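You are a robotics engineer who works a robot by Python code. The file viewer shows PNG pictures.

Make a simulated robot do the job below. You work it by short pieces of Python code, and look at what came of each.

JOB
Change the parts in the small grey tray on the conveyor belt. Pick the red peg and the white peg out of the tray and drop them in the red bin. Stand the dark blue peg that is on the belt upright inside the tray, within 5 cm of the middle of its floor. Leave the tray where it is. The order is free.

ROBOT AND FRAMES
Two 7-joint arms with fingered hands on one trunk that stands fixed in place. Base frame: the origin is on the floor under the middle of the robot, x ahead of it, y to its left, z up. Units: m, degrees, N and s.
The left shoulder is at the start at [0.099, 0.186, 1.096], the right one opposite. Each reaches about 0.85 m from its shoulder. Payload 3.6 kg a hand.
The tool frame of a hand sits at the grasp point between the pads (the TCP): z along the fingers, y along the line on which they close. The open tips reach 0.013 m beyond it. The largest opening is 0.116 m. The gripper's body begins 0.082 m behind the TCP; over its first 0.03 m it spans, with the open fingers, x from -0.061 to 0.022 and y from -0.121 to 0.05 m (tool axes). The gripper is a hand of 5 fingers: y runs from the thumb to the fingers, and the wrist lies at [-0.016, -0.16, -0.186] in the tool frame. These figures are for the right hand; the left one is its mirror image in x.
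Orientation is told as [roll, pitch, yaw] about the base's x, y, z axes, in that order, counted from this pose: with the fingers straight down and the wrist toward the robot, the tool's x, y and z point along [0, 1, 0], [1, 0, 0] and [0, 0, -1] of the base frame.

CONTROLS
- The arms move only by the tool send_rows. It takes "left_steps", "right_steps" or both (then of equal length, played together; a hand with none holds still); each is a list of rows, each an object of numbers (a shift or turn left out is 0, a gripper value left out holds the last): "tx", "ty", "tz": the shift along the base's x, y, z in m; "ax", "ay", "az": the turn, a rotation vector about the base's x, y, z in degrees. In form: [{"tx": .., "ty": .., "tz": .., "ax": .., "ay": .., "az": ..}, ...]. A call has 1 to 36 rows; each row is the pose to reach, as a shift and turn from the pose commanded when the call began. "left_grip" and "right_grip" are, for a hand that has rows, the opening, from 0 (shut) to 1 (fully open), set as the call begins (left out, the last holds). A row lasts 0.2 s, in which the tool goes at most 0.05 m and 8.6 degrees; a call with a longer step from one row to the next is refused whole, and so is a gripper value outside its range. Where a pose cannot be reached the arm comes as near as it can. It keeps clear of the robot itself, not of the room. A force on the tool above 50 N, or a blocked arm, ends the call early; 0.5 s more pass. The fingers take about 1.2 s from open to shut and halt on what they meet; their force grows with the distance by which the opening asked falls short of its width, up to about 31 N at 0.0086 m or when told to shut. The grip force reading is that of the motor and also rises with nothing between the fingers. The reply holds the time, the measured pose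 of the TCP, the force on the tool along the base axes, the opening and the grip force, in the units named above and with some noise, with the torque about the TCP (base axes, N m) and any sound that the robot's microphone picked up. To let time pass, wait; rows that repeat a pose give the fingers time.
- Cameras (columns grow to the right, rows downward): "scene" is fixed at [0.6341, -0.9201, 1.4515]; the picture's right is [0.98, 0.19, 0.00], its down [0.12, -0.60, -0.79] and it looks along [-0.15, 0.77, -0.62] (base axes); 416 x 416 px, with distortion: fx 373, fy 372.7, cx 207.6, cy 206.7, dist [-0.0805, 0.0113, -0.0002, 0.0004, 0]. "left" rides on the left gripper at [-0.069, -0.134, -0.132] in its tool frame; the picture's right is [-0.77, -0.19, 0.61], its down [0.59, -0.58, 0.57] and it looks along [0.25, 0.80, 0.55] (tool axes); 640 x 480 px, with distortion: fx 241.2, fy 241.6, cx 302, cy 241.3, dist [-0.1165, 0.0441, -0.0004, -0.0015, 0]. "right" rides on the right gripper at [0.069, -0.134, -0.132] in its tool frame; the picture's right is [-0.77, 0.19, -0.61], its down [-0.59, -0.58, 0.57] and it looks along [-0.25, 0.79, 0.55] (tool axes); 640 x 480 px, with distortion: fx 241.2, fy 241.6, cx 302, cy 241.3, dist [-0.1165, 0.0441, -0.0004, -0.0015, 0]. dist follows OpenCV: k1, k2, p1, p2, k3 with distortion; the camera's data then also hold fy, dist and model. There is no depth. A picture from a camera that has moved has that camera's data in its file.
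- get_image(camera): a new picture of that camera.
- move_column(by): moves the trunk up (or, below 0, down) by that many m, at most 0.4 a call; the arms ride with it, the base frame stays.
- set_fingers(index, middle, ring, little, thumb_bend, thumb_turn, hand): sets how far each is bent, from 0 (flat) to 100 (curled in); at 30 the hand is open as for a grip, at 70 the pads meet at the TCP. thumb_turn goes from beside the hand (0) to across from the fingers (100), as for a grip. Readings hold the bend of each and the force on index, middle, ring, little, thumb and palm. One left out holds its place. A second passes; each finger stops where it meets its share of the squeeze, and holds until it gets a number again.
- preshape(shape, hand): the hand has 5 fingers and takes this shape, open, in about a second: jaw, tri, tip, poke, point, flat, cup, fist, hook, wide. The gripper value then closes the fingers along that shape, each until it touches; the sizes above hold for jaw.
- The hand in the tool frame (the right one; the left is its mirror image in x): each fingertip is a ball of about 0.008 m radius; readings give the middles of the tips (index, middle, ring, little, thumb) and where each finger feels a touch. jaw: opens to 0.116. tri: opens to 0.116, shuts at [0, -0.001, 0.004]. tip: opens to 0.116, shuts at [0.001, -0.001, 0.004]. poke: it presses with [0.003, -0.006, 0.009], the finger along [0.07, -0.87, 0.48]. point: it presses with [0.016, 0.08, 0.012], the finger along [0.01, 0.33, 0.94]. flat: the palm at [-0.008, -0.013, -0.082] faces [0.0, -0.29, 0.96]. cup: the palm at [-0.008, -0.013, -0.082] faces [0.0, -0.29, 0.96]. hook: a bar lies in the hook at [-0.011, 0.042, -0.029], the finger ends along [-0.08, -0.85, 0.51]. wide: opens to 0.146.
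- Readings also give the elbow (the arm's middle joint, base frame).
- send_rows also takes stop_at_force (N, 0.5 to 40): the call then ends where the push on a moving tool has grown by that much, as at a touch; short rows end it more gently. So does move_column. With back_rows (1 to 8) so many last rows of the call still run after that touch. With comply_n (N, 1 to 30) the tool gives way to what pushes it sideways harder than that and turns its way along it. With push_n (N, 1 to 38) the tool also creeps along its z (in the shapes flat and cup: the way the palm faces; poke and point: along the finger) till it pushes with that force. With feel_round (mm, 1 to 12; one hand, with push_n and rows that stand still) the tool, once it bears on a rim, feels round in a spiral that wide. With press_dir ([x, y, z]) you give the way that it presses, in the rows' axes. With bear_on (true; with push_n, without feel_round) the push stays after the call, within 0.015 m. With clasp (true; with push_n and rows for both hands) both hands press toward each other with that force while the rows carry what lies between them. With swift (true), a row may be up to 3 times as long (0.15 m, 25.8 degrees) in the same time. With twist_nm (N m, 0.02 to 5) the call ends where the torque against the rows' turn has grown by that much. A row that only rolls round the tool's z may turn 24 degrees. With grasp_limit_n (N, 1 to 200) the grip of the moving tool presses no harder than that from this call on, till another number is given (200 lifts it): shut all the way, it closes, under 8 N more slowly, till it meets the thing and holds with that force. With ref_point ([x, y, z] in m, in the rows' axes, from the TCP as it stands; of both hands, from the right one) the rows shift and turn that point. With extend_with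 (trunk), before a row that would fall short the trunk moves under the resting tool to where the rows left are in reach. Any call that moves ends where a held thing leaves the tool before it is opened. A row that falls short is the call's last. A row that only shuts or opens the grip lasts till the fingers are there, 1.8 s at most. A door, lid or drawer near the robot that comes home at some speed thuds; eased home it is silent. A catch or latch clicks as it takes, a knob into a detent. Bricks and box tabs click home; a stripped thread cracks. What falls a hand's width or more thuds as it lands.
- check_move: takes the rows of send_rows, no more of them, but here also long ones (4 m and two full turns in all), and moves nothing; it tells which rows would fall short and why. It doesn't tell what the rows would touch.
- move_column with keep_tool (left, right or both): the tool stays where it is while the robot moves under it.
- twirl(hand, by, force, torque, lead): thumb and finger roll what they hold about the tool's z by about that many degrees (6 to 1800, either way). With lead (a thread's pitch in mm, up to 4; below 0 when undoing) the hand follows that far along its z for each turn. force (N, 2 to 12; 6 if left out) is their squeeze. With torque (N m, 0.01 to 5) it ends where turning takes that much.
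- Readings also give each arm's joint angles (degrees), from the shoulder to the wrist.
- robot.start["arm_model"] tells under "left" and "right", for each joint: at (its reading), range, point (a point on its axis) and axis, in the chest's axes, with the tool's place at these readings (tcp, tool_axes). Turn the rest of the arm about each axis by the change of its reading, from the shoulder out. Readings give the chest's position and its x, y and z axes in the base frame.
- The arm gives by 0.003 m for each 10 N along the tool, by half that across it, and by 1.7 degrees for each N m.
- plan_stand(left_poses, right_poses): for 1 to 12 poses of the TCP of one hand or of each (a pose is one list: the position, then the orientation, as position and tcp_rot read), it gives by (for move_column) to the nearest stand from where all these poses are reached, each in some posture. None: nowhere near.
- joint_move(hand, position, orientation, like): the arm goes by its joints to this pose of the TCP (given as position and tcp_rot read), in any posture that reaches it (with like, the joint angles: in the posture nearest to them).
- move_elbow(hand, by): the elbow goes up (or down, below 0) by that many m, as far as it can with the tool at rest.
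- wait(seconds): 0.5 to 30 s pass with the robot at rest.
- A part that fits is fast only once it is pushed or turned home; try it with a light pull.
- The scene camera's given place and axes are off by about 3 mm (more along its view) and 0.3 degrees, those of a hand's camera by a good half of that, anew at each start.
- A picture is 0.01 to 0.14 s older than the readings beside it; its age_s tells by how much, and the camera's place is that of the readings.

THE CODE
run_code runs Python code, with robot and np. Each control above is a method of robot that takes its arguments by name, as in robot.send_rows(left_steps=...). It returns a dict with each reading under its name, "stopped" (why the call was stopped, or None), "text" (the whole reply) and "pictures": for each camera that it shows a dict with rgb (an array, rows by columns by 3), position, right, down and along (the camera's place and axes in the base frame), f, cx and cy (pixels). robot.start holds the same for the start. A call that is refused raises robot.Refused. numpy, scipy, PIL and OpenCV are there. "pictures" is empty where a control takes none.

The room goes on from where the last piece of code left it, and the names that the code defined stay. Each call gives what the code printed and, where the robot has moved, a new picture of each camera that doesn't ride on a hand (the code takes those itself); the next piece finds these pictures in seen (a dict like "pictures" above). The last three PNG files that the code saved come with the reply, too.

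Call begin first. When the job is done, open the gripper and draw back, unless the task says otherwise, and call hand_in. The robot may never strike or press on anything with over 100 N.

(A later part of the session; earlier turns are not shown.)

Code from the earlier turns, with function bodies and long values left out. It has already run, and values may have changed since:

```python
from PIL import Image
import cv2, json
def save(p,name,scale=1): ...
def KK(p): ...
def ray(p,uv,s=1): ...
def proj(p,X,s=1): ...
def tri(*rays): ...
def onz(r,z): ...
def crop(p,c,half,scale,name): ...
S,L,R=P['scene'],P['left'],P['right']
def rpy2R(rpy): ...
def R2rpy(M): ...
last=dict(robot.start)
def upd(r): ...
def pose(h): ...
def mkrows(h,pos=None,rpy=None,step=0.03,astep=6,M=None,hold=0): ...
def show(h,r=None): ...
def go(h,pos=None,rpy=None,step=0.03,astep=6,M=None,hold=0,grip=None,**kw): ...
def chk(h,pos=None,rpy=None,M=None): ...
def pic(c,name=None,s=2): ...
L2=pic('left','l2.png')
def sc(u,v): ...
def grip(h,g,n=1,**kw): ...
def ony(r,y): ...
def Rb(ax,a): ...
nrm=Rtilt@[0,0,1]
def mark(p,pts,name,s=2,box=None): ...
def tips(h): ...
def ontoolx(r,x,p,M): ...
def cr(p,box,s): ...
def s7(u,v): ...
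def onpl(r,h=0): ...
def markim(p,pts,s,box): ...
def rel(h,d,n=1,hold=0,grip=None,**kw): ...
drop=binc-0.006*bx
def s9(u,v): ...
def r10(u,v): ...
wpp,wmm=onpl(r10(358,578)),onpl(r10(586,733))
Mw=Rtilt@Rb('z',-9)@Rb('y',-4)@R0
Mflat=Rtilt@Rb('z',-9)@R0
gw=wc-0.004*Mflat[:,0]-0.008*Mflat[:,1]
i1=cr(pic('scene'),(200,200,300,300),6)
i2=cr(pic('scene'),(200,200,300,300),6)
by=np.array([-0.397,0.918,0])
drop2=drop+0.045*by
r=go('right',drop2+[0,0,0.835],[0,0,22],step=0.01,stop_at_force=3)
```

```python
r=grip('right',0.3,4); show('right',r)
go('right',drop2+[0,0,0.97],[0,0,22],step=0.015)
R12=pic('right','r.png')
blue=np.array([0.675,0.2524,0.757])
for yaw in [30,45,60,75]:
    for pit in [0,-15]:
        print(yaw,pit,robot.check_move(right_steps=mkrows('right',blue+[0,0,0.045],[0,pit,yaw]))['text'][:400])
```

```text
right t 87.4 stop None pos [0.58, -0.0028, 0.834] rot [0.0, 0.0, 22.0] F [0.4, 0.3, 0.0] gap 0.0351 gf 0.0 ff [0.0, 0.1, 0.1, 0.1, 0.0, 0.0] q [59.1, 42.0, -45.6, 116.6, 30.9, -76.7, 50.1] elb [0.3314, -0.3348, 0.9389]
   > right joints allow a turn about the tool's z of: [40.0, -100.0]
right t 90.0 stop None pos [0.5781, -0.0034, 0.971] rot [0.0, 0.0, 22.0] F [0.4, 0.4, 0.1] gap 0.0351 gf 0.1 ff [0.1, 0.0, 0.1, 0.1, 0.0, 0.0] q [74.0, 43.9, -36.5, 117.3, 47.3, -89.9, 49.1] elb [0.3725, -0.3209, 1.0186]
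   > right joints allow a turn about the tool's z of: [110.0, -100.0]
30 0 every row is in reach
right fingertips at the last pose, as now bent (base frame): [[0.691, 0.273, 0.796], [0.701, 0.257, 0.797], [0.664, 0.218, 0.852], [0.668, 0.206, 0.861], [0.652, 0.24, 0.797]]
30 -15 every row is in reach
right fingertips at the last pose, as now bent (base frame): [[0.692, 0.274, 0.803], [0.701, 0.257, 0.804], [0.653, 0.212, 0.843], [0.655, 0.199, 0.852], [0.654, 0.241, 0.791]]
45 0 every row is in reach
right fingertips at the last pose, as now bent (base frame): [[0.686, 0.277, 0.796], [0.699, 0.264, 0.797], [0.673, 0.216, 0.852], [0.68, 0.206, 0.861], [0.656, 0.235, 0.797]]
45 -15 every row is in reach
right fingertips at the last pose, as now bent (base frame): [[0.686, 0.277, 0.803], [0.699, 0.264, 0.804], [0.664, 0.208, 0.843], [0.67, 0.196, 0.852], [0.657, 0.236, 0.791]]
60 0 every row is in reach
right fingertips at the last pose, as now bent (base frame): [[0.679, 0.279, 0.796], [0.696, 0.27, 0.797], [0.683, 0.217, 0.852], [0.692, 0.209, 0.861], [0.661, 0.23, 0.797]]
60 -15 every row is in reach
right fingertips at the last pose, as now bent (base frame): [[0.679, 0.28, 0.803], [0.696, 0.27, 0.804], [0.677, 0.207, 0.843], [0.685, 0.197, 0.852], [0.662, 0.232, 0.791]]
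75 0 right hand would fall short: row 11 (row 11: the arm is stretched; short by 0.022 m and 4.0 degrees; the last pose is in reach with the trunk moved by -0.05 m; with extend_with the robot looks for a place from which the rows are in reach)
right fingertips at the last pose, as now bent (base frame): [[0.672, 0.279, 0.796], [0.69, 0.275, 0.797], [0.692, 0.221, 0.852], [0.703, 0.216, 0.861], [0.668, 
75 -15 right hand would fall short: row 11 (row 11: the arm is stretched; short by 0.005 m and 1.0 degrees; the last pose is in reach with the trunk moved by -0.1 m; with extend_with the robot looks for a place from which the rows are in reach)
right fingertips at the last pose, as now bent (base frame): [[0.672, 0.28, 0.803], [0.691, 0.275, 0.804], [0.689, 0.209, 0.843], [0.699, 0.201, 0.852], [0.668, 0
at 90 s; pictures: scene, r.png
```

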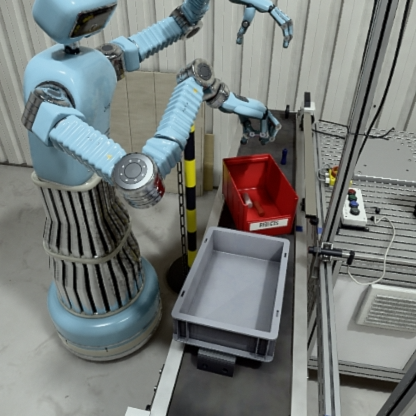

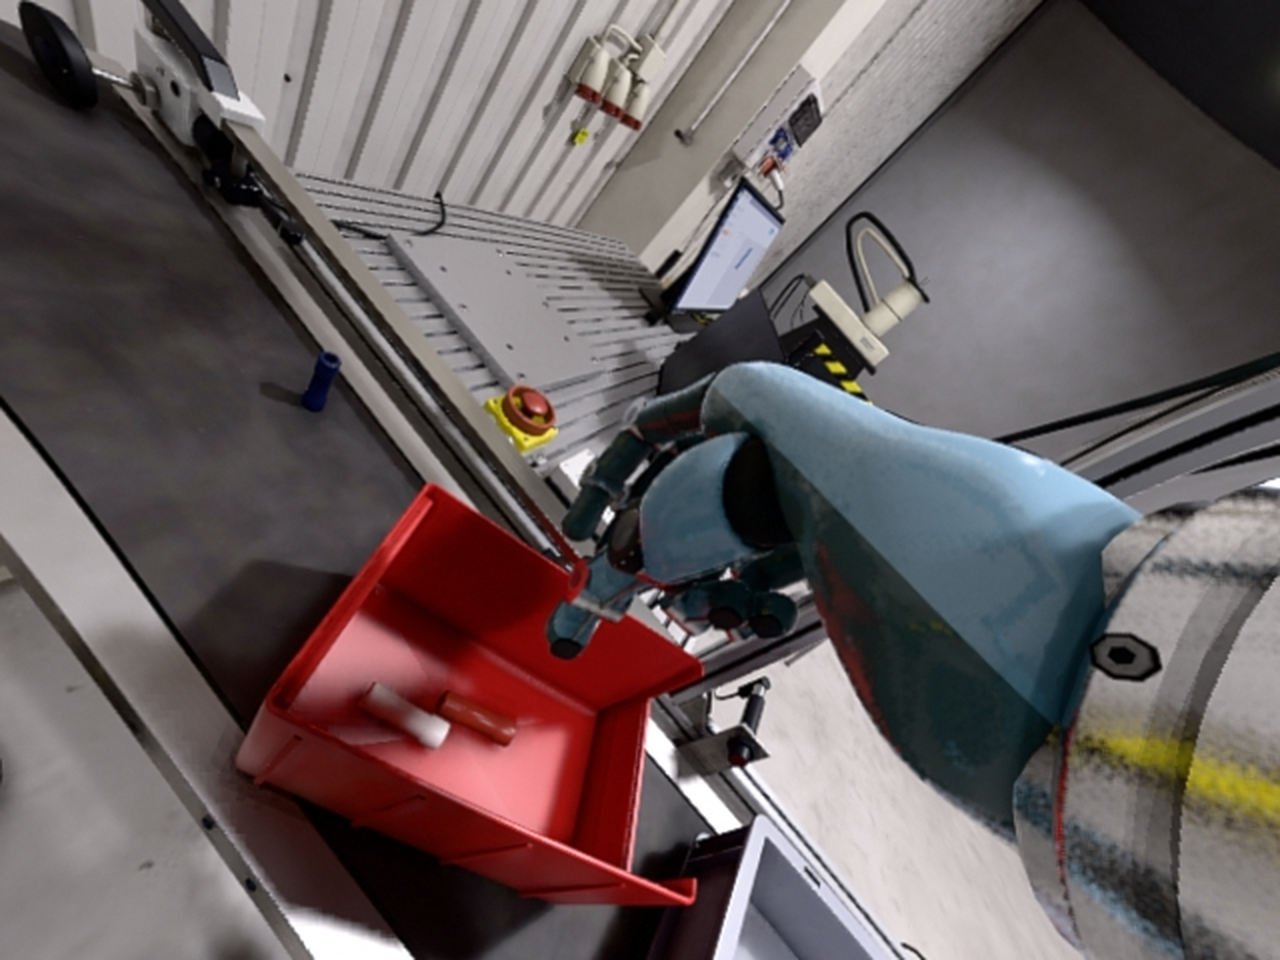

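```python
print('board foot',onz(ray(S,(400,568),3),0),onz(ray(S,(630,572),3),0))
def xz(*rs):
    return tri(*[(np.array([o[0],0,o[2]]),np.array([d[0],0,d[2]])/np.hypot(d[0],d[2])) for o,d in rs],(np.array([0.75,0,0.8]),np.array([0,1e-9,0])+np.array([1,0,0])*0) ) if 0 else None
def xzline(*rs):
    A=[];b=[]
    for o,d in rs:
        n=np.array([d[2],-d[0]]);n/=np.linalg.norm(n);A.append(n);b.append(n@o[[0,2]])
    return np.linalg.lstsq(np.array(A),np.array(b),rcond=None)[0]
print(crop(R12,(190,170),60,8,'a.png'))
print(crop(L2,(390,320),60,8,'b.png'))
print(crop(S,(300,160),40,12,'c.png'))
chk('left',[0.53,0.42,1.22],[0,0,-10])
go('left',[0.53,0.42,1.22],[0,0,-10],step=0.025)
```

```text
board foot [-0.2591  0.9917  0.    ] [0.2514 1.0767 0.    ]
(130, 110)
(330, 260)
(260, 120)
every row is in reach
left fingertips at the last pose, as now bent (base frame): [[0.593, 0.398, 1.216], [0.597, 0.417, 1.216], [0.6, 0.435, 1.221], [0.603, 0.45, 1.241], [0.464, 0.43, 1.217]]
left t 92.9 stop None pos [0.5309, 0.4178, 1.2217] rot [-0.1, 0.0, -10.0] F [-0.3, 0.1, -0.1] gap 0.1156 gf 0.0 ff [0.0, 0.0, 0.1, 0.0, 0.0, 0.0] q [82.8, 94.6, -17.5, 78.2, 93.6, -93.8, 1.6] elb [0.1979, 0.4701, 1.1792]
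   > left joints allow a turn about the tool's z of: [40.0, -50.0]
at 93 s; pictures: scene, a.png, b.png, c.png
```

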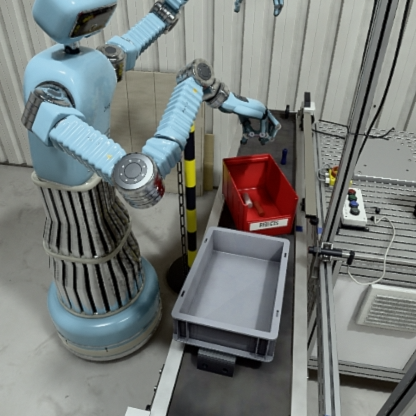

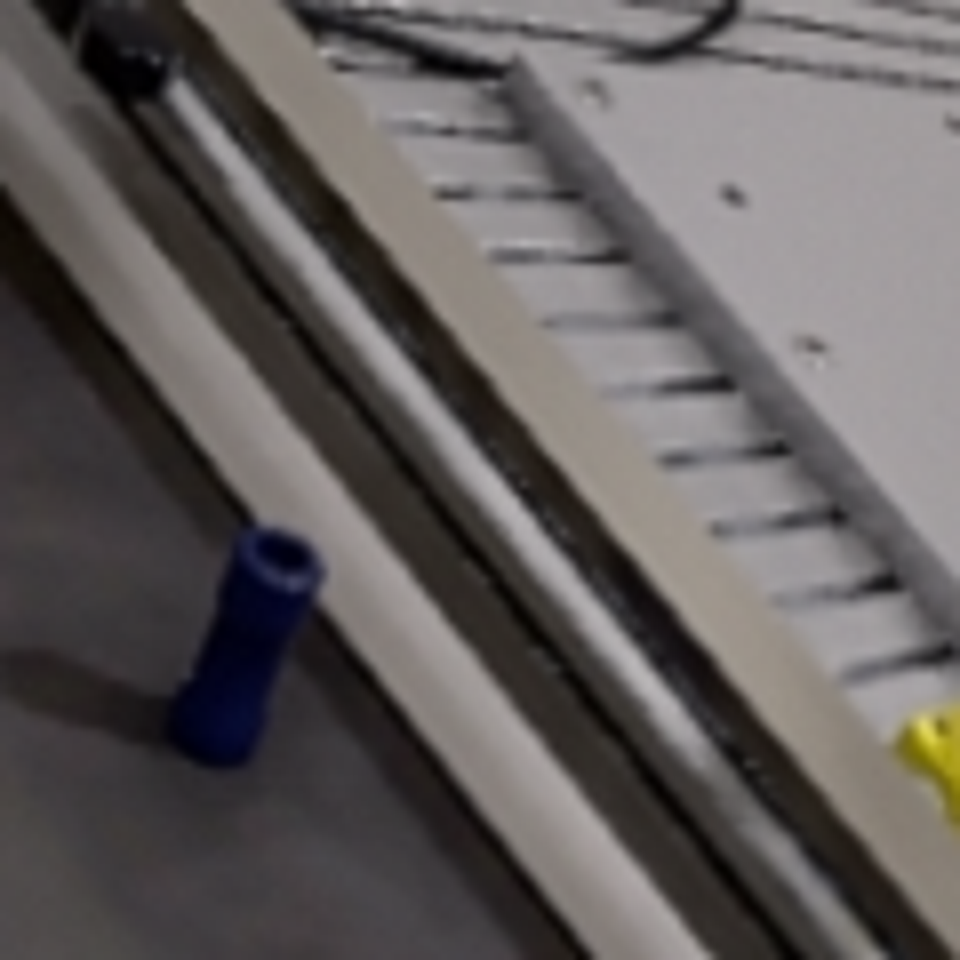

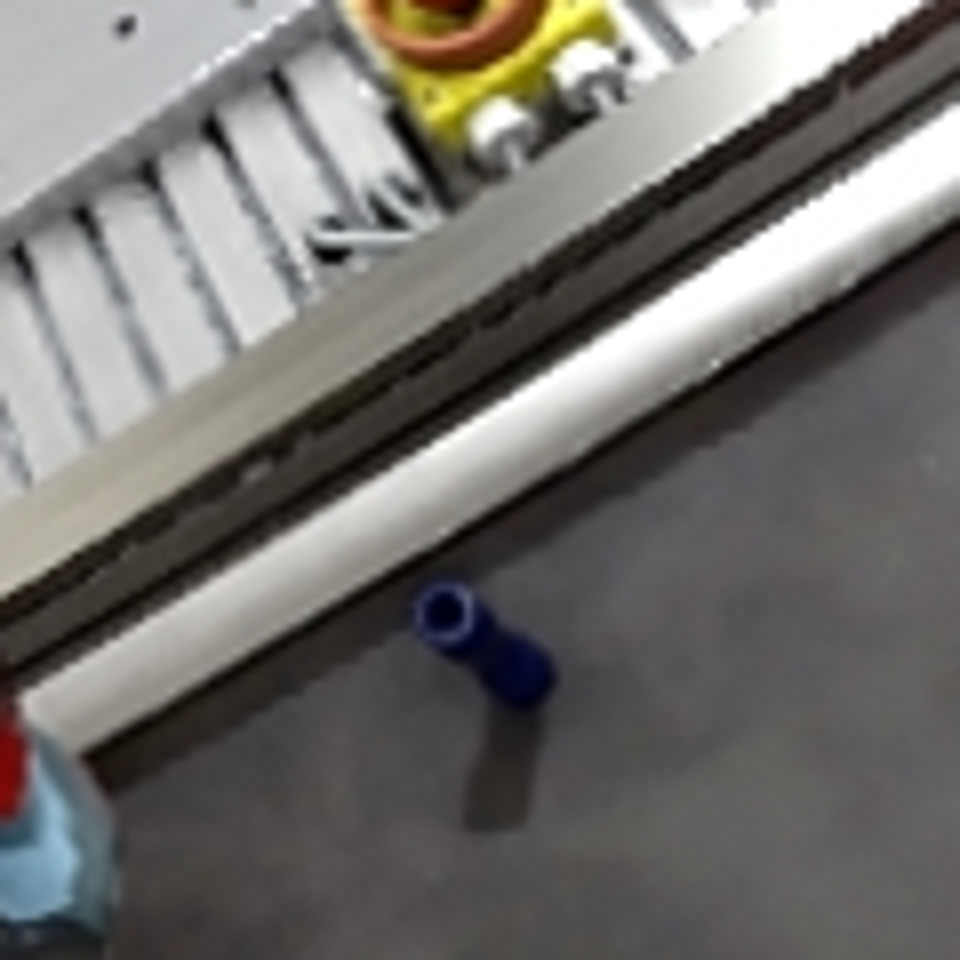

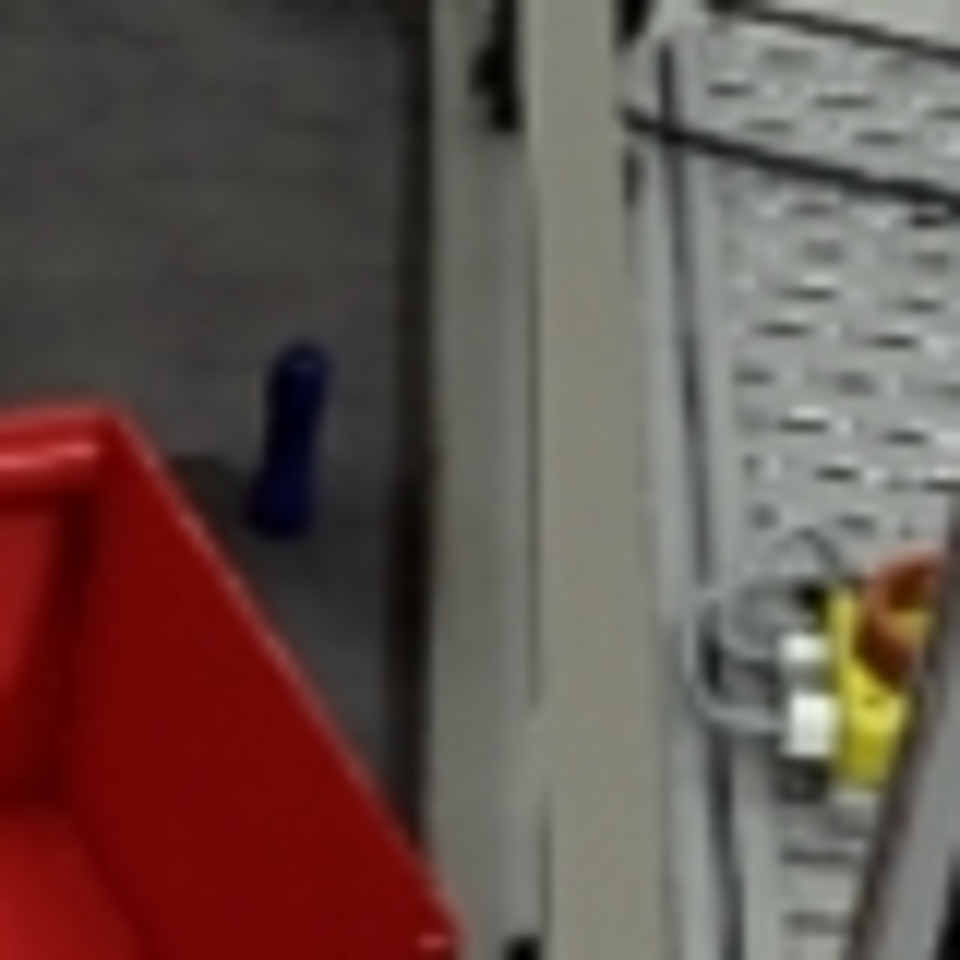

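```python
def ra(u,v): return ray(R12,(130+u/8-.5,110+v/8-.5))
def rb(u,v): return ray(L2,(330+u/8-.5,260+v/8-.5))
def rc(u,v): return ray(S,(260+u/12-.5,120+v/12-.5))
print('rail near top edge',xzline(ra(550,440),rb(480,298),rc(541,480)))
print('rail far top edge',xzline(ra(640,430),rb(400,250),rc(642,480)))
print('side near edge',xzline(ra(400,710),rb(480,510),rc(433,480)))
print('side far edge',xzline(ra(450,635),rb(480,410),rc(495,480)))
bt=tri(ra(280,558),rb(445,612),rc(302,365)); print('top',bt)
print('bottom',tri(ra(212,735),rb(524,678),rc(279,515)))
L3=pic('left','l.png')
```

```text
rail near top edge [0.7408 0.8276]
rail far top edge [0.768  0.8279]
side near edge [0.7218 0.756 ]
side far edge [0.7393 0.7692]
top (array([0.6754, 0.2567, 0.8092]), array([0.0045, 0.0041, 0.0015]))
bottom (array([0.674 , 0.2557, 0.7572]), array([0.0038, 0.0032, 0.0009]))
at 93 s; pictures: l.png
```

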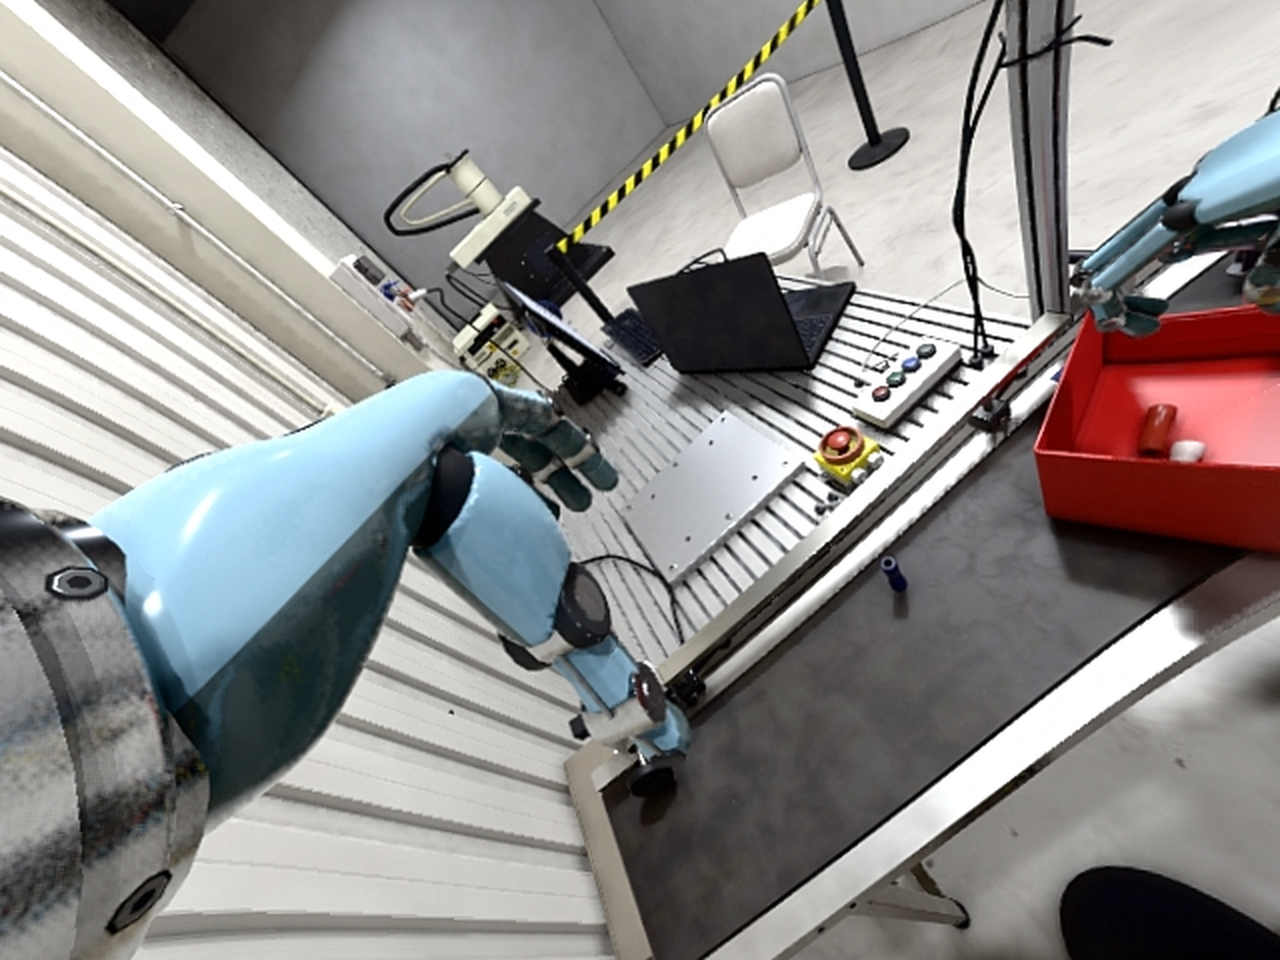

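```python
print('board',onz(ray(S,(400,568),3),0))
chk('right',[0.63,0.17,0.95],[0,0,45])
go('right',[0.62,0.13,0.96],[0,0,40],step=0.025,astep=4,grip=0.42)
B1=pic('right')
chk('right',[0.672,0.252,0.89],[0,0,50])
go('right',[0.665,0.235,0.93],[0,0,48],step=0.02,astep=4)
B2=pic('right','r.png')
print(last['chest position'],last['chest axes'],last['left_position'],last['left_elbow'])
pic('left','l.png');
```

```text
board [-0.2591  0.9917  0.    ]
every row is in reach
right fingertips at the last pose, as now bent (base frame): [[0.641, 0.195, 0.944], [0.654, 0.181, 0.945], [0.628, 0.134, 1.0], [0.635, 0.124, 1.009], [0.611, 0.152, 0.945]]
right t 95.2 stop None pos [0.6213, 0.1294, 0.9589] rot [-0.1, 0.0, 40.2] F [0.2, -0.1, -0.3] gap 0.0498 gf 0.1 ff [0.0, 0.1, 0.0, 0.0, 0.1, 0.1] q [82.6, 27.3, -42.7, 92.1, 50.1, -74.8, 30.0] elb [0.4004, -0.224, 1.0224]
   > right joints allow a turn about the tool's z of: [90.0, -60.0]
every row is in reach
right fingertips at the last pose, as now bent (base frame): [[0.684, 0.283, 0.885], [0.699, 0.271, 0.886], [0.672, 0.216, 0.941], [0.68, 0.207, 0.95], [0.649, 0.228, 0.885]]
right t 96.9 stop None pos [0.6634, 0.2367, 0.9292] rot [0.2, 0.2, 47.9] F [-0.2, -0.6, 0.4] gap 0.0498 gf 0.0 ff [0.1, 0.0, 0.0, 0.1, 0.1, 0.0] q [91.1, 9.5, -44.9, 58.4, 54.1, -60.4, 12.2] elb [0.3979, -0.1192, 1.0424]
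   > right joints allow a turn about the tool's z of: [50.0, -20.0]
[0.0576, 0.0006, 1.0816] [[0.9822, 0.0, -0.188], [-0.0002, 1.0, -0.0008], [0.188, 0.0008, 0.9822]] [0.5302, 0.4195, 1.2206] [0.1979, 0.4701, 1.1792]
at 97 s; pictures: scene, r.png, l.png
```

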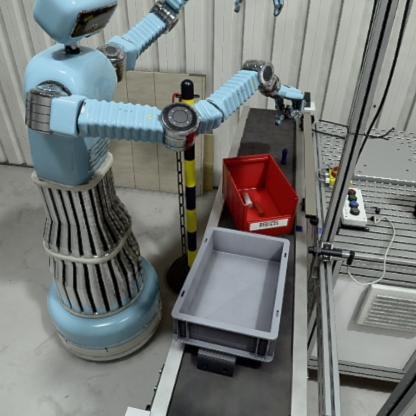

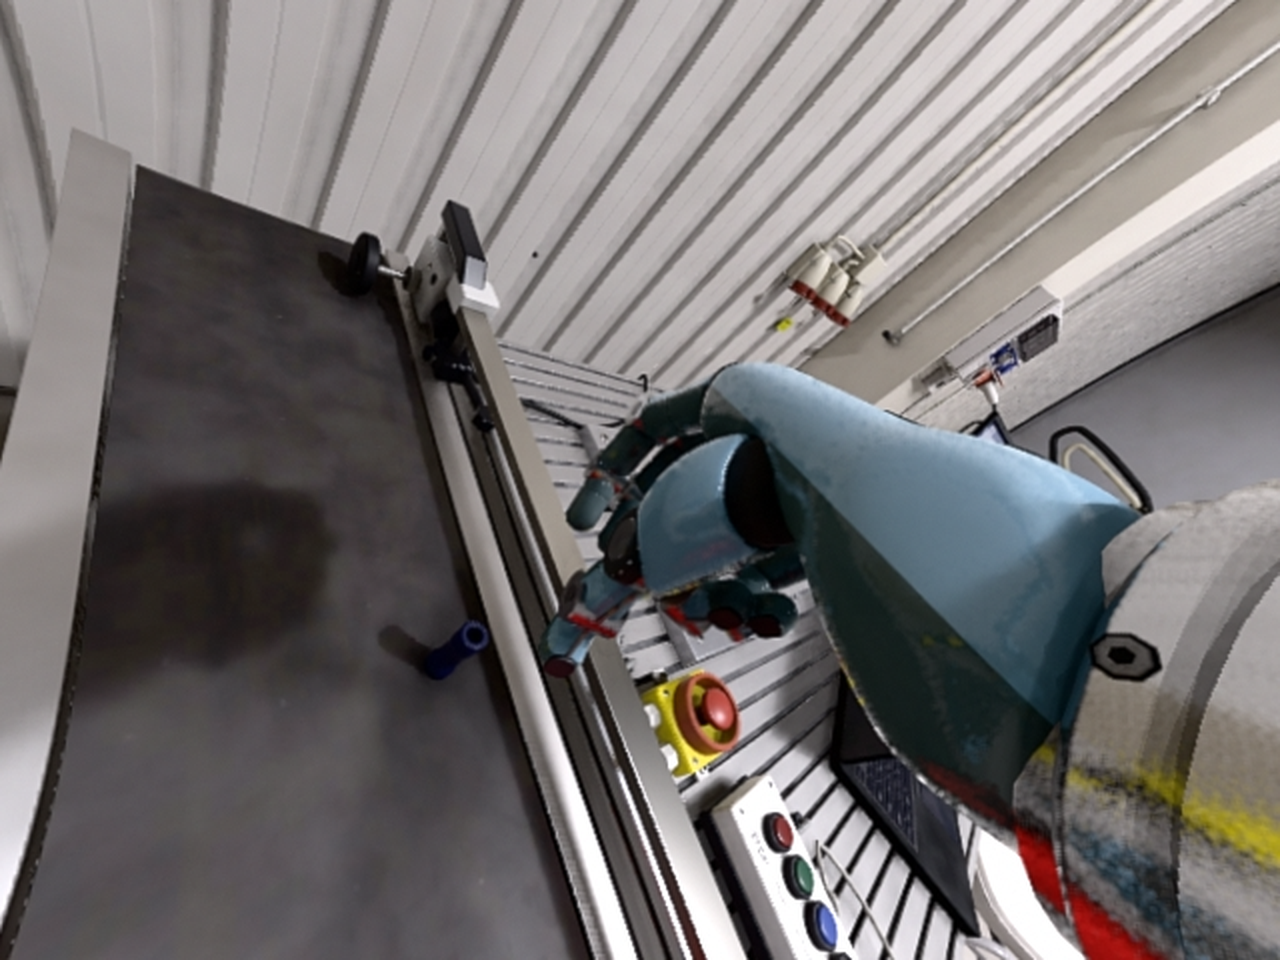

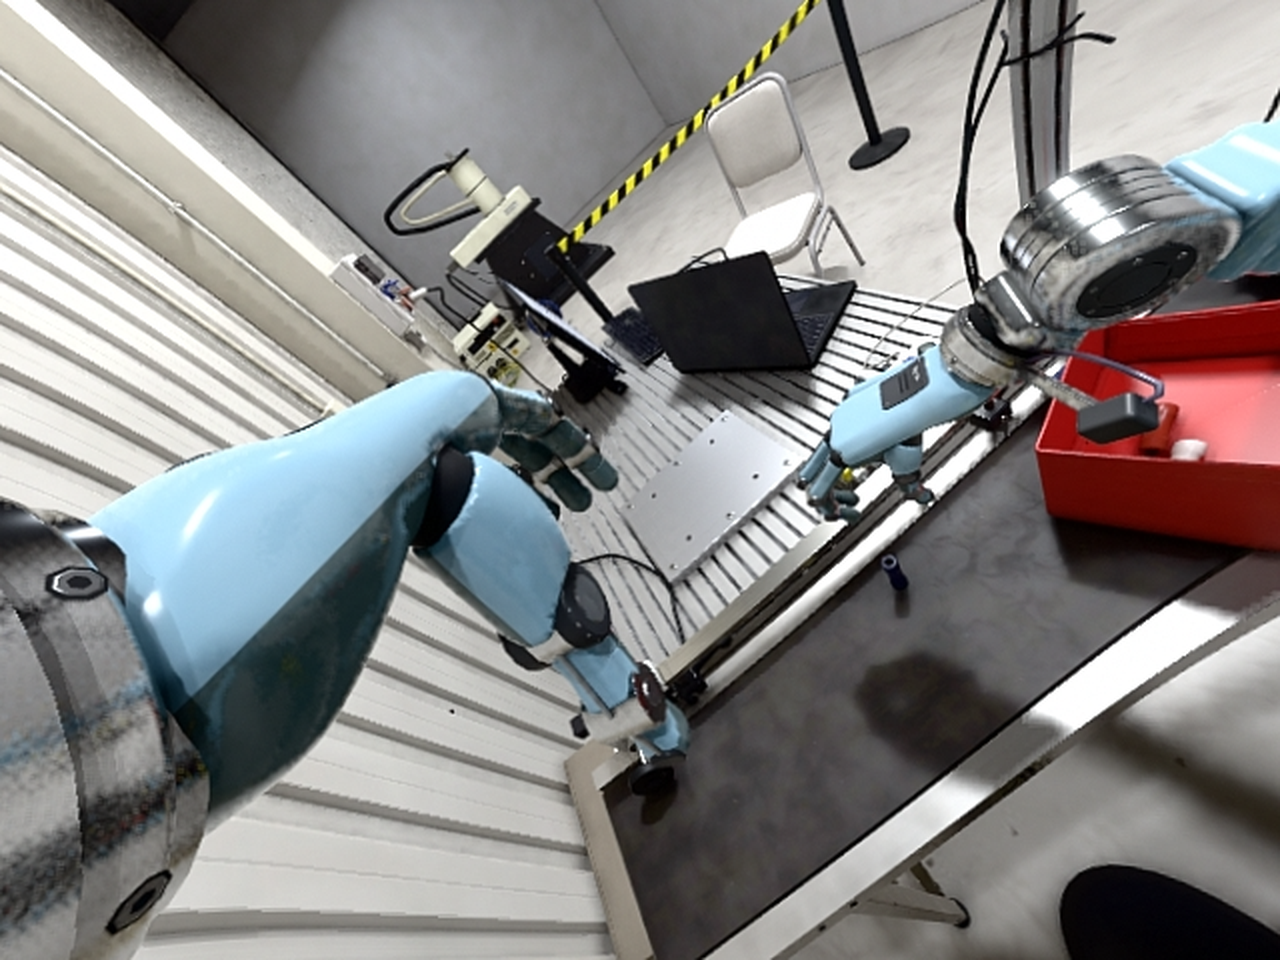

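```python
go('right',[0.674,0.253,0.87],[0,0,48],step=0.012,stop_at_force=3)
B3=pic('right')
top0=np.array([0.675,0.254,0.811])
ims=[];orig=[]
for p in [R12,B1,B2,B3]:
    c=proj(p,top0-[0,0,0.02])[0]; x0,y0=int(c[0])-30,int(c[1])-30; orig.append((x0,y0))
    im=cr(p,(x0,y0,x0+60,y0+60),8); im=(255*(im/255.)**0.6).astype(np.uint8); ims.append(im)
print(orig)
Image.fromarray(np.vstack([np.hstack(ims[:2]),np.hstack(ims[2:])])).save('a.png')
```

```text
right t 99.8 stop None pos [0.6738, 0.253, 0.8706] rot [-0.1, -0.1, 47.9] F [-0.4, -0.2, 0.5] gap 0.0498 gf 0.1 ff [0.1, 0.0, 0.0, 0.0, 0.0, 0.0] q [88.5, 4.2, -46.4, 49.1, 52.2, -52.5, 8.1] elb [0.3931, -0.0951, 1.0216]
   > right joints allow a turn about the tool's z of: [50.0, -10.0]
[(134, 159), (189, 229), (202, 295), (220, 292)]
at 100 s; pictures: scene, a.png
```

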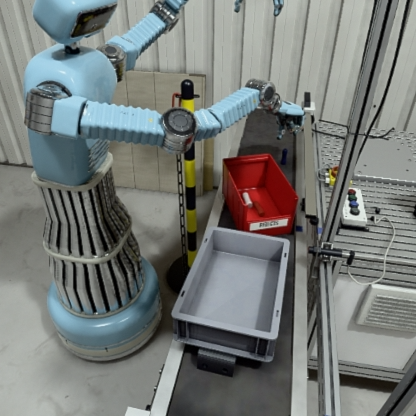

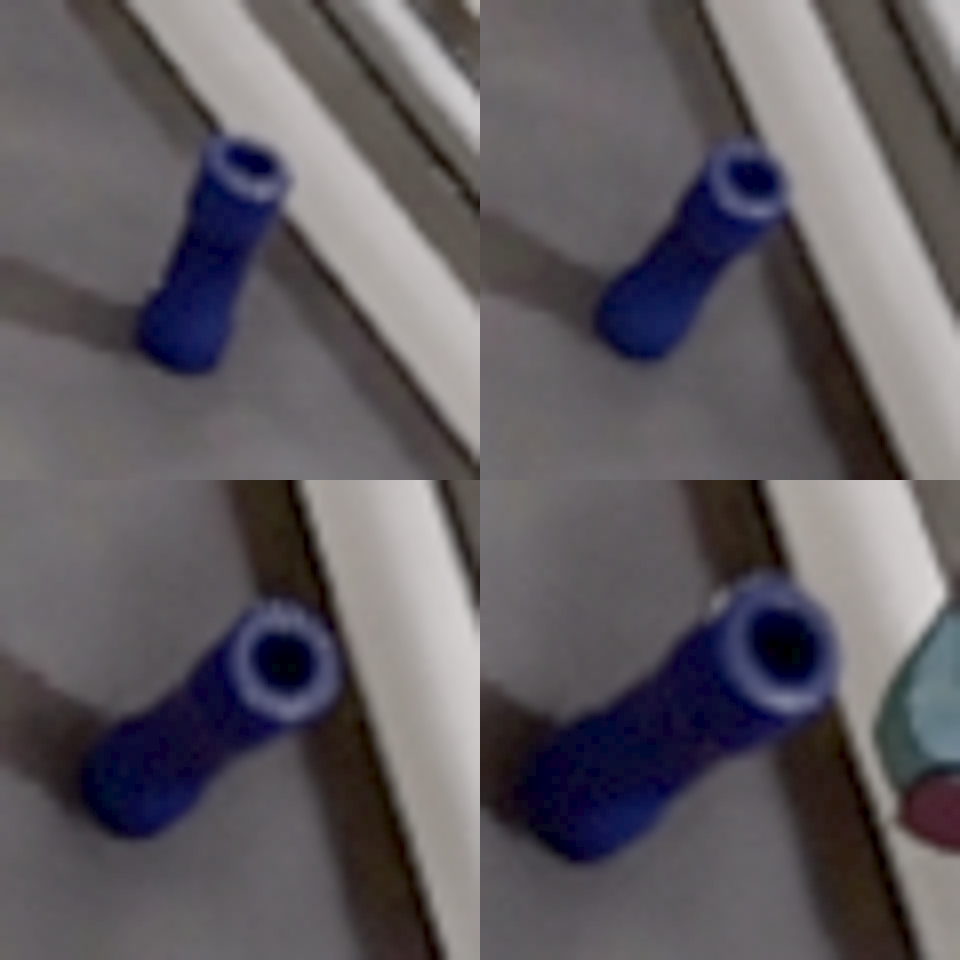

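```python
uv=[(248,164),(748-480,179),(284,660-480),(779-480,645-480)]
rays=[ray(p,(o[0]+u[0]/8-.5,o[1]+u[1]/8-.5)) for p,o,u in zip([R12,B1,B2,B3],orig,uv)]
print(tri(*rays)); print(tri(*rays[1:]))
for z in [0.809,0.812]: print([onz(r,z) for r in rays])
uvb=[(180,342),(637-480,324),(127,790-480),(577-480,805-480)]
raysb=[ray(p,(o[0]+u[0]/8-.5,o[1]+u[1]/8-.5)) for p,o,u in zip([R12,B1,B2,B3],orig,uvb)]
print(tri(*raysb))
chk('right',[0.675,0.254,0.793],[0,0,48])
```

```text
(array([0.6695, 0.2566, 0.8136]), array([0.0005, 0.0007, 0.0005, 0.0004]))
(array([0.6718, 0.2577, 0.8103]), array([0.0004, 0.0004, 0.0003]))
[array([0.6733, 0.261 , 0.809 ]), array([0.6723, 0.2584, 0.809 ]), array([0.6728, 0.2577, 0.809 ]), array([0.673 , 0.2584, 0.809 ])]
[array([0.6708, 0.2585, 0.812 ]), array([0.6702, 0.2567, 0.812 ]), array([0.671 , 0.2569, 0.812 ]), array([0.6709, 0.2575, 0.812 ])]
(array([0.6679, 0.2554, 0.7609]), array([0.0005, 0.0006, 0.0006, 0.0005]))
every row is in reach
right fingertips at the last pose, as now bent (base frame): [[0.69, 0.283, 0.789], [0.704, 0.271, 0.79], [0.676, 0.217, 0.845], [0.683, 0.207, 0.854], [0.653, 0.229, 0.789]]
at 100 s; pictures: scene
```

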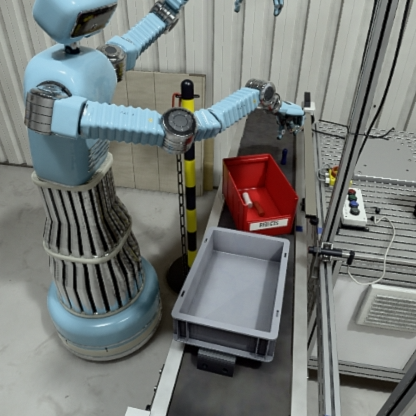

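```python
def circles(p,h,box,s,pts=[],off=np.zeros(3),gam=0.6):
    im=cr(p,box,s); im=np.ascontiguousarray((255*(im/255.)**gam).astype(np.uint8))
    pp,MM=pose(h)
    for X in tips(h):
        X=X+MM@off
        d=X-p['position']; d/=np.linalg.norm(d); a=np.cross(d,[0,0,1]); a/=np.linalg.norm(a); b=np.cross(d,a)
        c=[X+0.008*(np.cos(t)*a+np.sin(t)*b) for t in np.linspace(0,6.283,30)]
        uv=proj(p,np.array(c),s)-np.array(box[:2])*s
        cv2.polylines(im,[np.round(uv).astype(np.int32)],True,(0,255,0),1)
    for X in pts:
        u=proj(p,X,s)[0]-np.array(box[:2])*s; cv2.drawMarker(im,(int(u[0]),int(u[1])),(255,255,0),cv2.MARKER_CROSS,12,1)
    return im
r=upd(robot.get_image(camera='right')); B3=r['pictures']['right']
pp,MM=pose('right')
print(MM.T@(B3['position']-pp), MM.T@B3['along'])
Image.fromarray(np.hstack([circles(B3,'right',(230,210,330,350),7),circles(B3,'right',(230,210,330,350),7,off=np.array([0.003,0,0]))])).save('a.png')
Lp=pic('left'); c=proj(Lp,pp)[0].astype(int)
Image.fromarray(circles(Lp,'right',(c[0]-45,c[1]-45,c[0]+45,c[1]+45),10,[np.array([0.675,0.2524,0.8117]),np.array([0.671,0.2572,0.8115])])).save('b.png')
Sp=pic('scene'); c=proj(Sp,pp)[0].astype(int)
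Image.fromarray(circles(Sp,'right',(c[0]-35,c[1]-30,c[0]+35,c[1]+40),12,[np.array([0.675,0.2524,0.8117]),np.array([0.671,0.2572,0.8115])])).save('c.png')
```

```text
[ 0.0688 -0.1334 -0.1334] [-0.2473  0.7948  0.5541]
at 100 s; pictures: a.png, b.png, c.png
```

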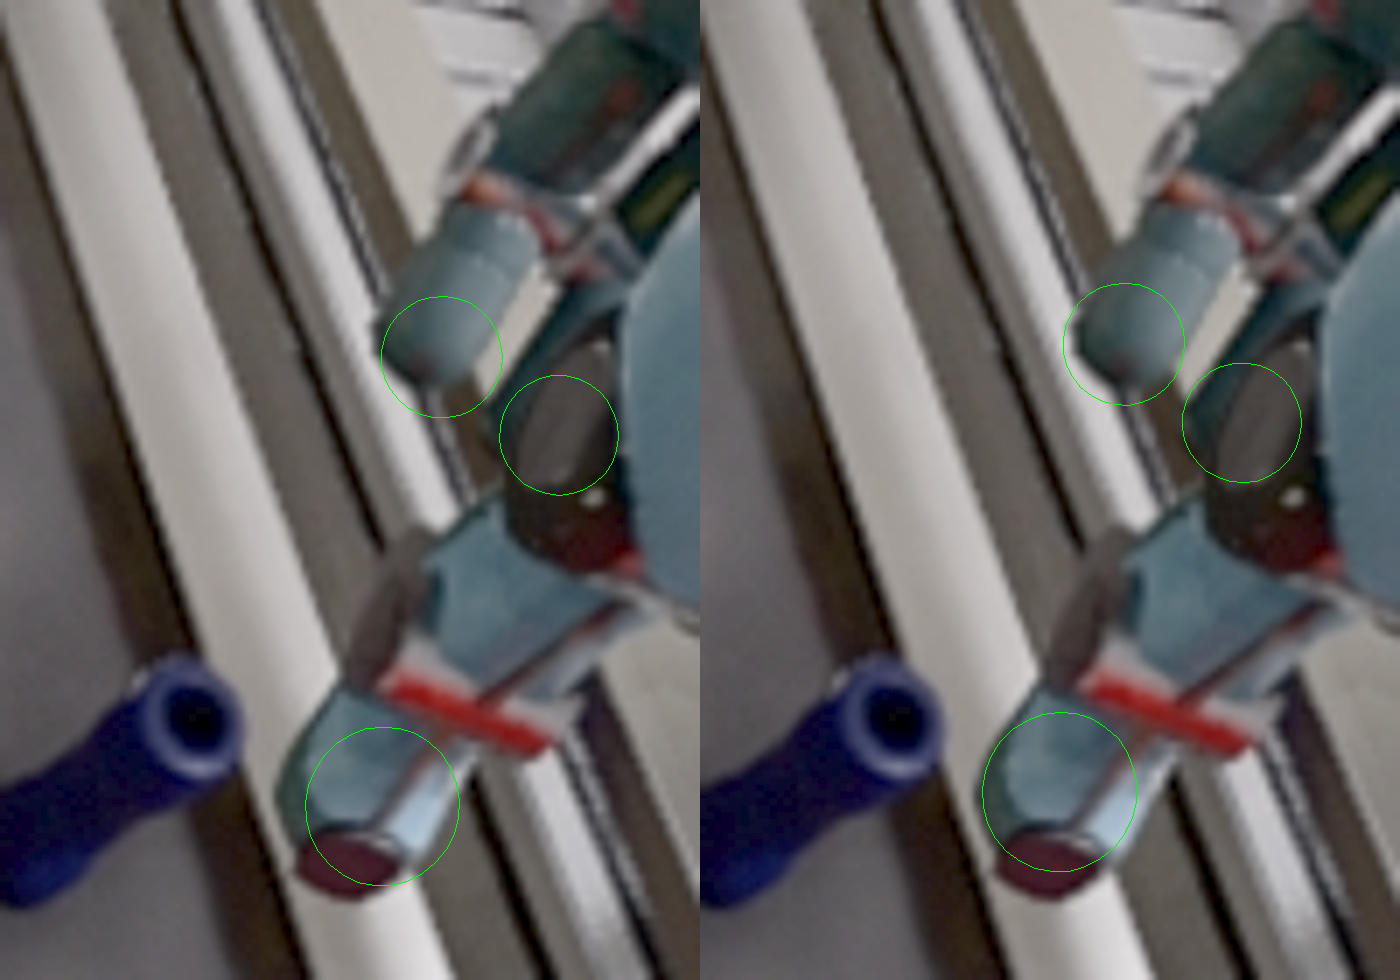

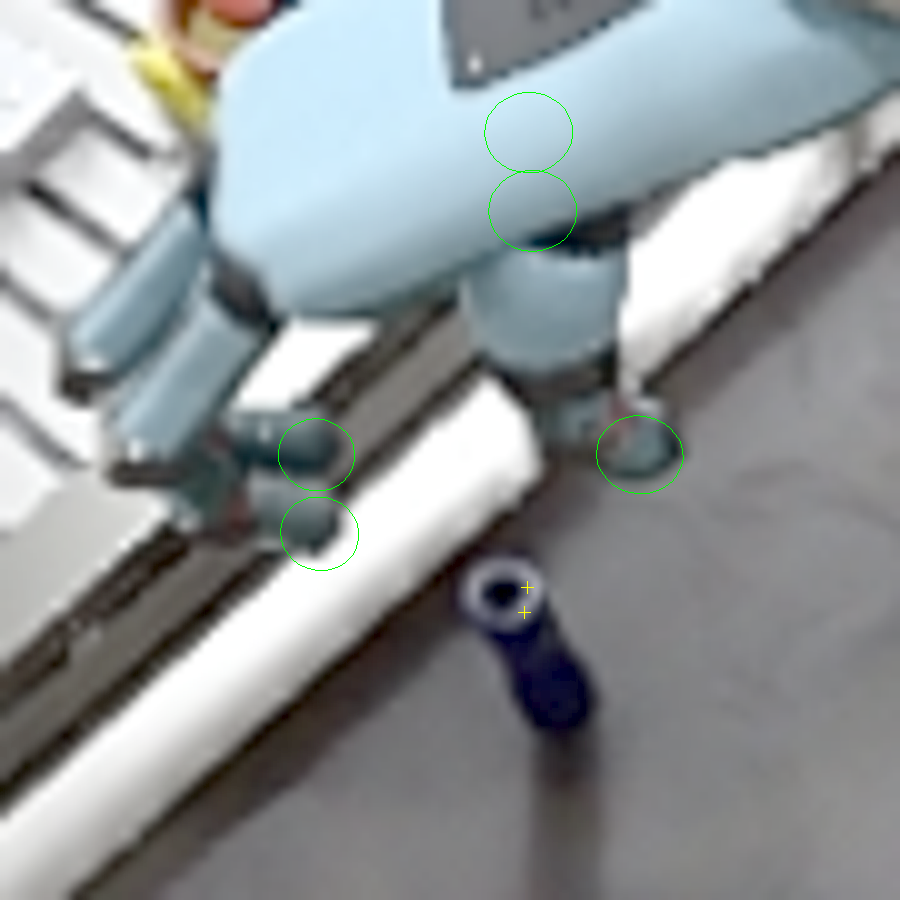

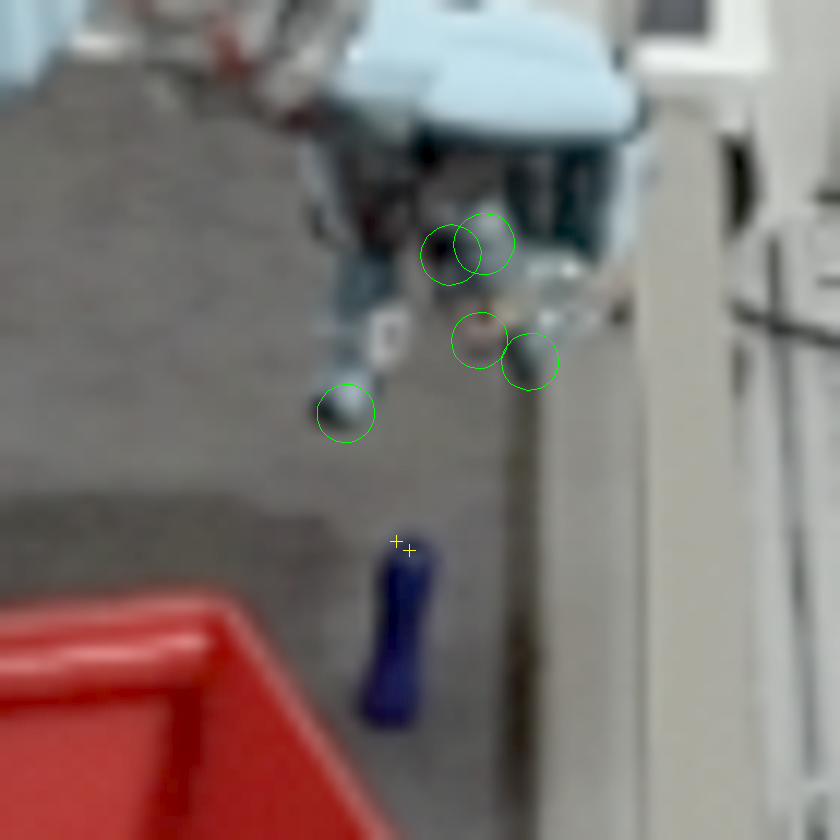

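```python
bxy=np.array([0.675,0.2567])
def views(name='a.png',pts=[]):
    r=upd(robot.get_image(camera='right')); Rp=r['pictures']['right']; pp,MM=pose('right')
    a=circles(Rp,'right',(235,235,335,335),6,pts,off=np.array([0.003,0,0]))
    Lp=pic('left'); c=proj(Lp,pp)[0].astype(int)
    b=circles(Lp,'right',(c[0]-30,c[1]-30,c[0]+30,c[1]+30),10,pts)
    Sp=pic('scene'); c=proj(Sp,pp)[0].astype(int)
    cc=circles(Sp,'right',(c[0]-25,c[1]-25,c[0]+25,c[1]+25),12,pts)
    Image.fromarray(np.hstack([a,b,cc])).save(name); return Rp,Lp,Sp
go('right',[*bxy,0.835],[0,0,48],step=0.008,stop_at_force=2.5)
views('a.png',[np.array([*bxy,0.811])])
r=go('right',[*bxy,0.81],[0,0,48],step=0.005,stop_at_force=2.5,hold=1)
views('b.png',[np.array([*bxy,0.811])]);
```

```text
right t 101.6 stop None pos [0.6764, 0.2563, 0.836] rot [0.0, -0.1, 47.9] F [-0.5, -0.3, -0.2] gap 0.0498 gf 0.1 ff [0.0, 0.2, 0.0, 0.1, 0.0, 0.1] q [86.3, 1.8, -47.1, 45.0, 51.4, -48.3, 6.0] elb [0.3829, -0.0886, 1.008]
   > right joints allow a turn about the tool's z of: [40.0, 0.0]
right t 103.2 stop None pos [0.673, 0.2556, 0.809] rot [0.0, 0.4, 48.4] F [-0.5, -0.3, -0.3] gap 0.0498 gf 0.0 ff [0.0, 0.0, 0.1, 0.0, 0.1, 0.0] q [85.4, 0.8, -49.6, 41.8, 53.7, -45.0, 4.1] elb [0.3802, -0.0853, 0.9975]
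   > right joints allow a turn about the tool's z of: [40.0, 0.0]
at 103 s; pictures: scene, a.png, b.png
```

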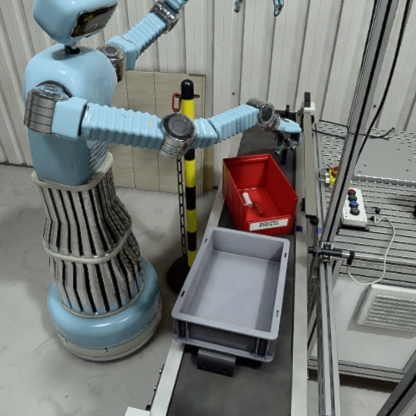

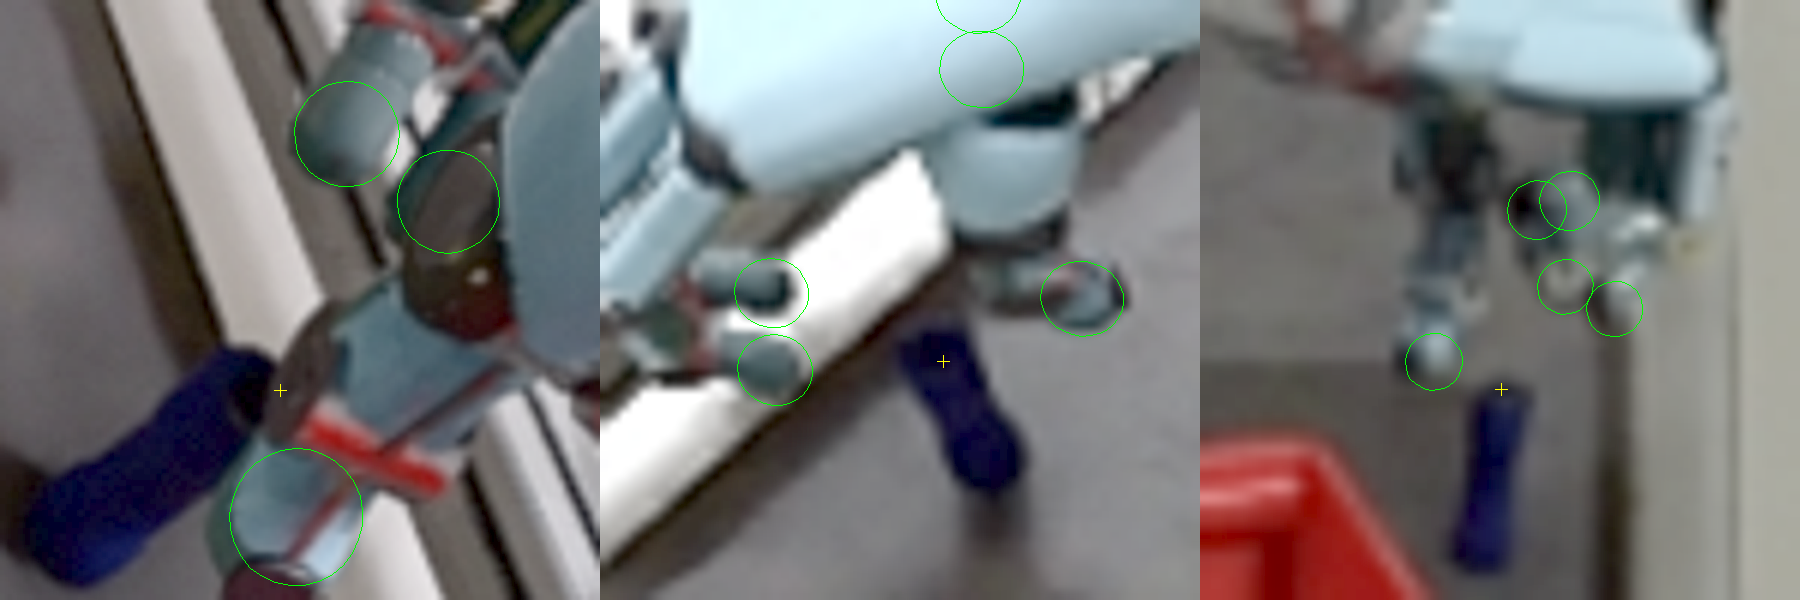

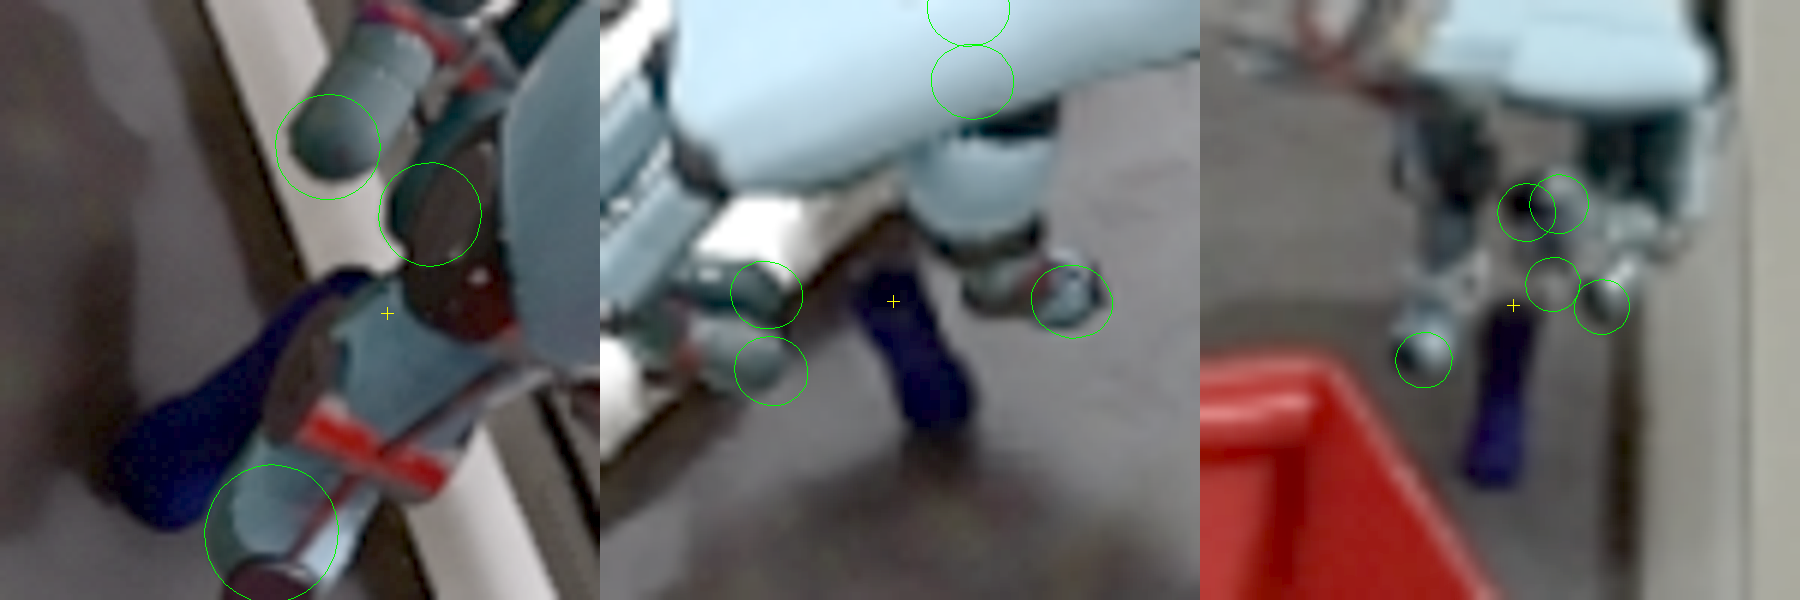

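```python
for i in range(4):
    r=upd(robot.get_image(camera='right')); pc=r['pictures']['right']; pp,MM=pose('right')
    print(r['right_position'],r['right_tcp_rot'],MM.T@(pc['position']-pp),r['right_fingertips'][0],r['right_fingertips'][4])
r=upd(robot.wait(seconds=0.5)); show('right',r)
acc=[];
for i in range(5):
    Lp=pic('left'); acc.append(Lp['rgb'].astype(float))
Lp=dict(Lp); Lp['rgb']=np.mean(acc,0).astype(np.uint8)
pp,MM=pose('right'); c=proj(Lp,pp)[0].astype(int); print(c)
Image.fromarray(circles(Lp,'right',(c[0]-30,c[1]-30,c[0]+30,c[1]+30),16,[np.array([*bxy,0.811]),np.array([*bxy,0.804]),np.array([*bxy,0.757]),pp+MM@[0,0,0.0045]],gam=0.5)).save('a.png')
```

```text
Traceback (most recent call last):
  File "code35", line 4, in <module>
    print(r['right_position'],r['right_tcp_rot'],MM.T@(pc['position']-pp),r['right_fingertips'][0],r['right_fingertips'][4])
          ~^^^^^^^^^^^^^^^^^^
KeyError: 'right_position'
at 103 s; pictures: none, as the robot has not moved
```

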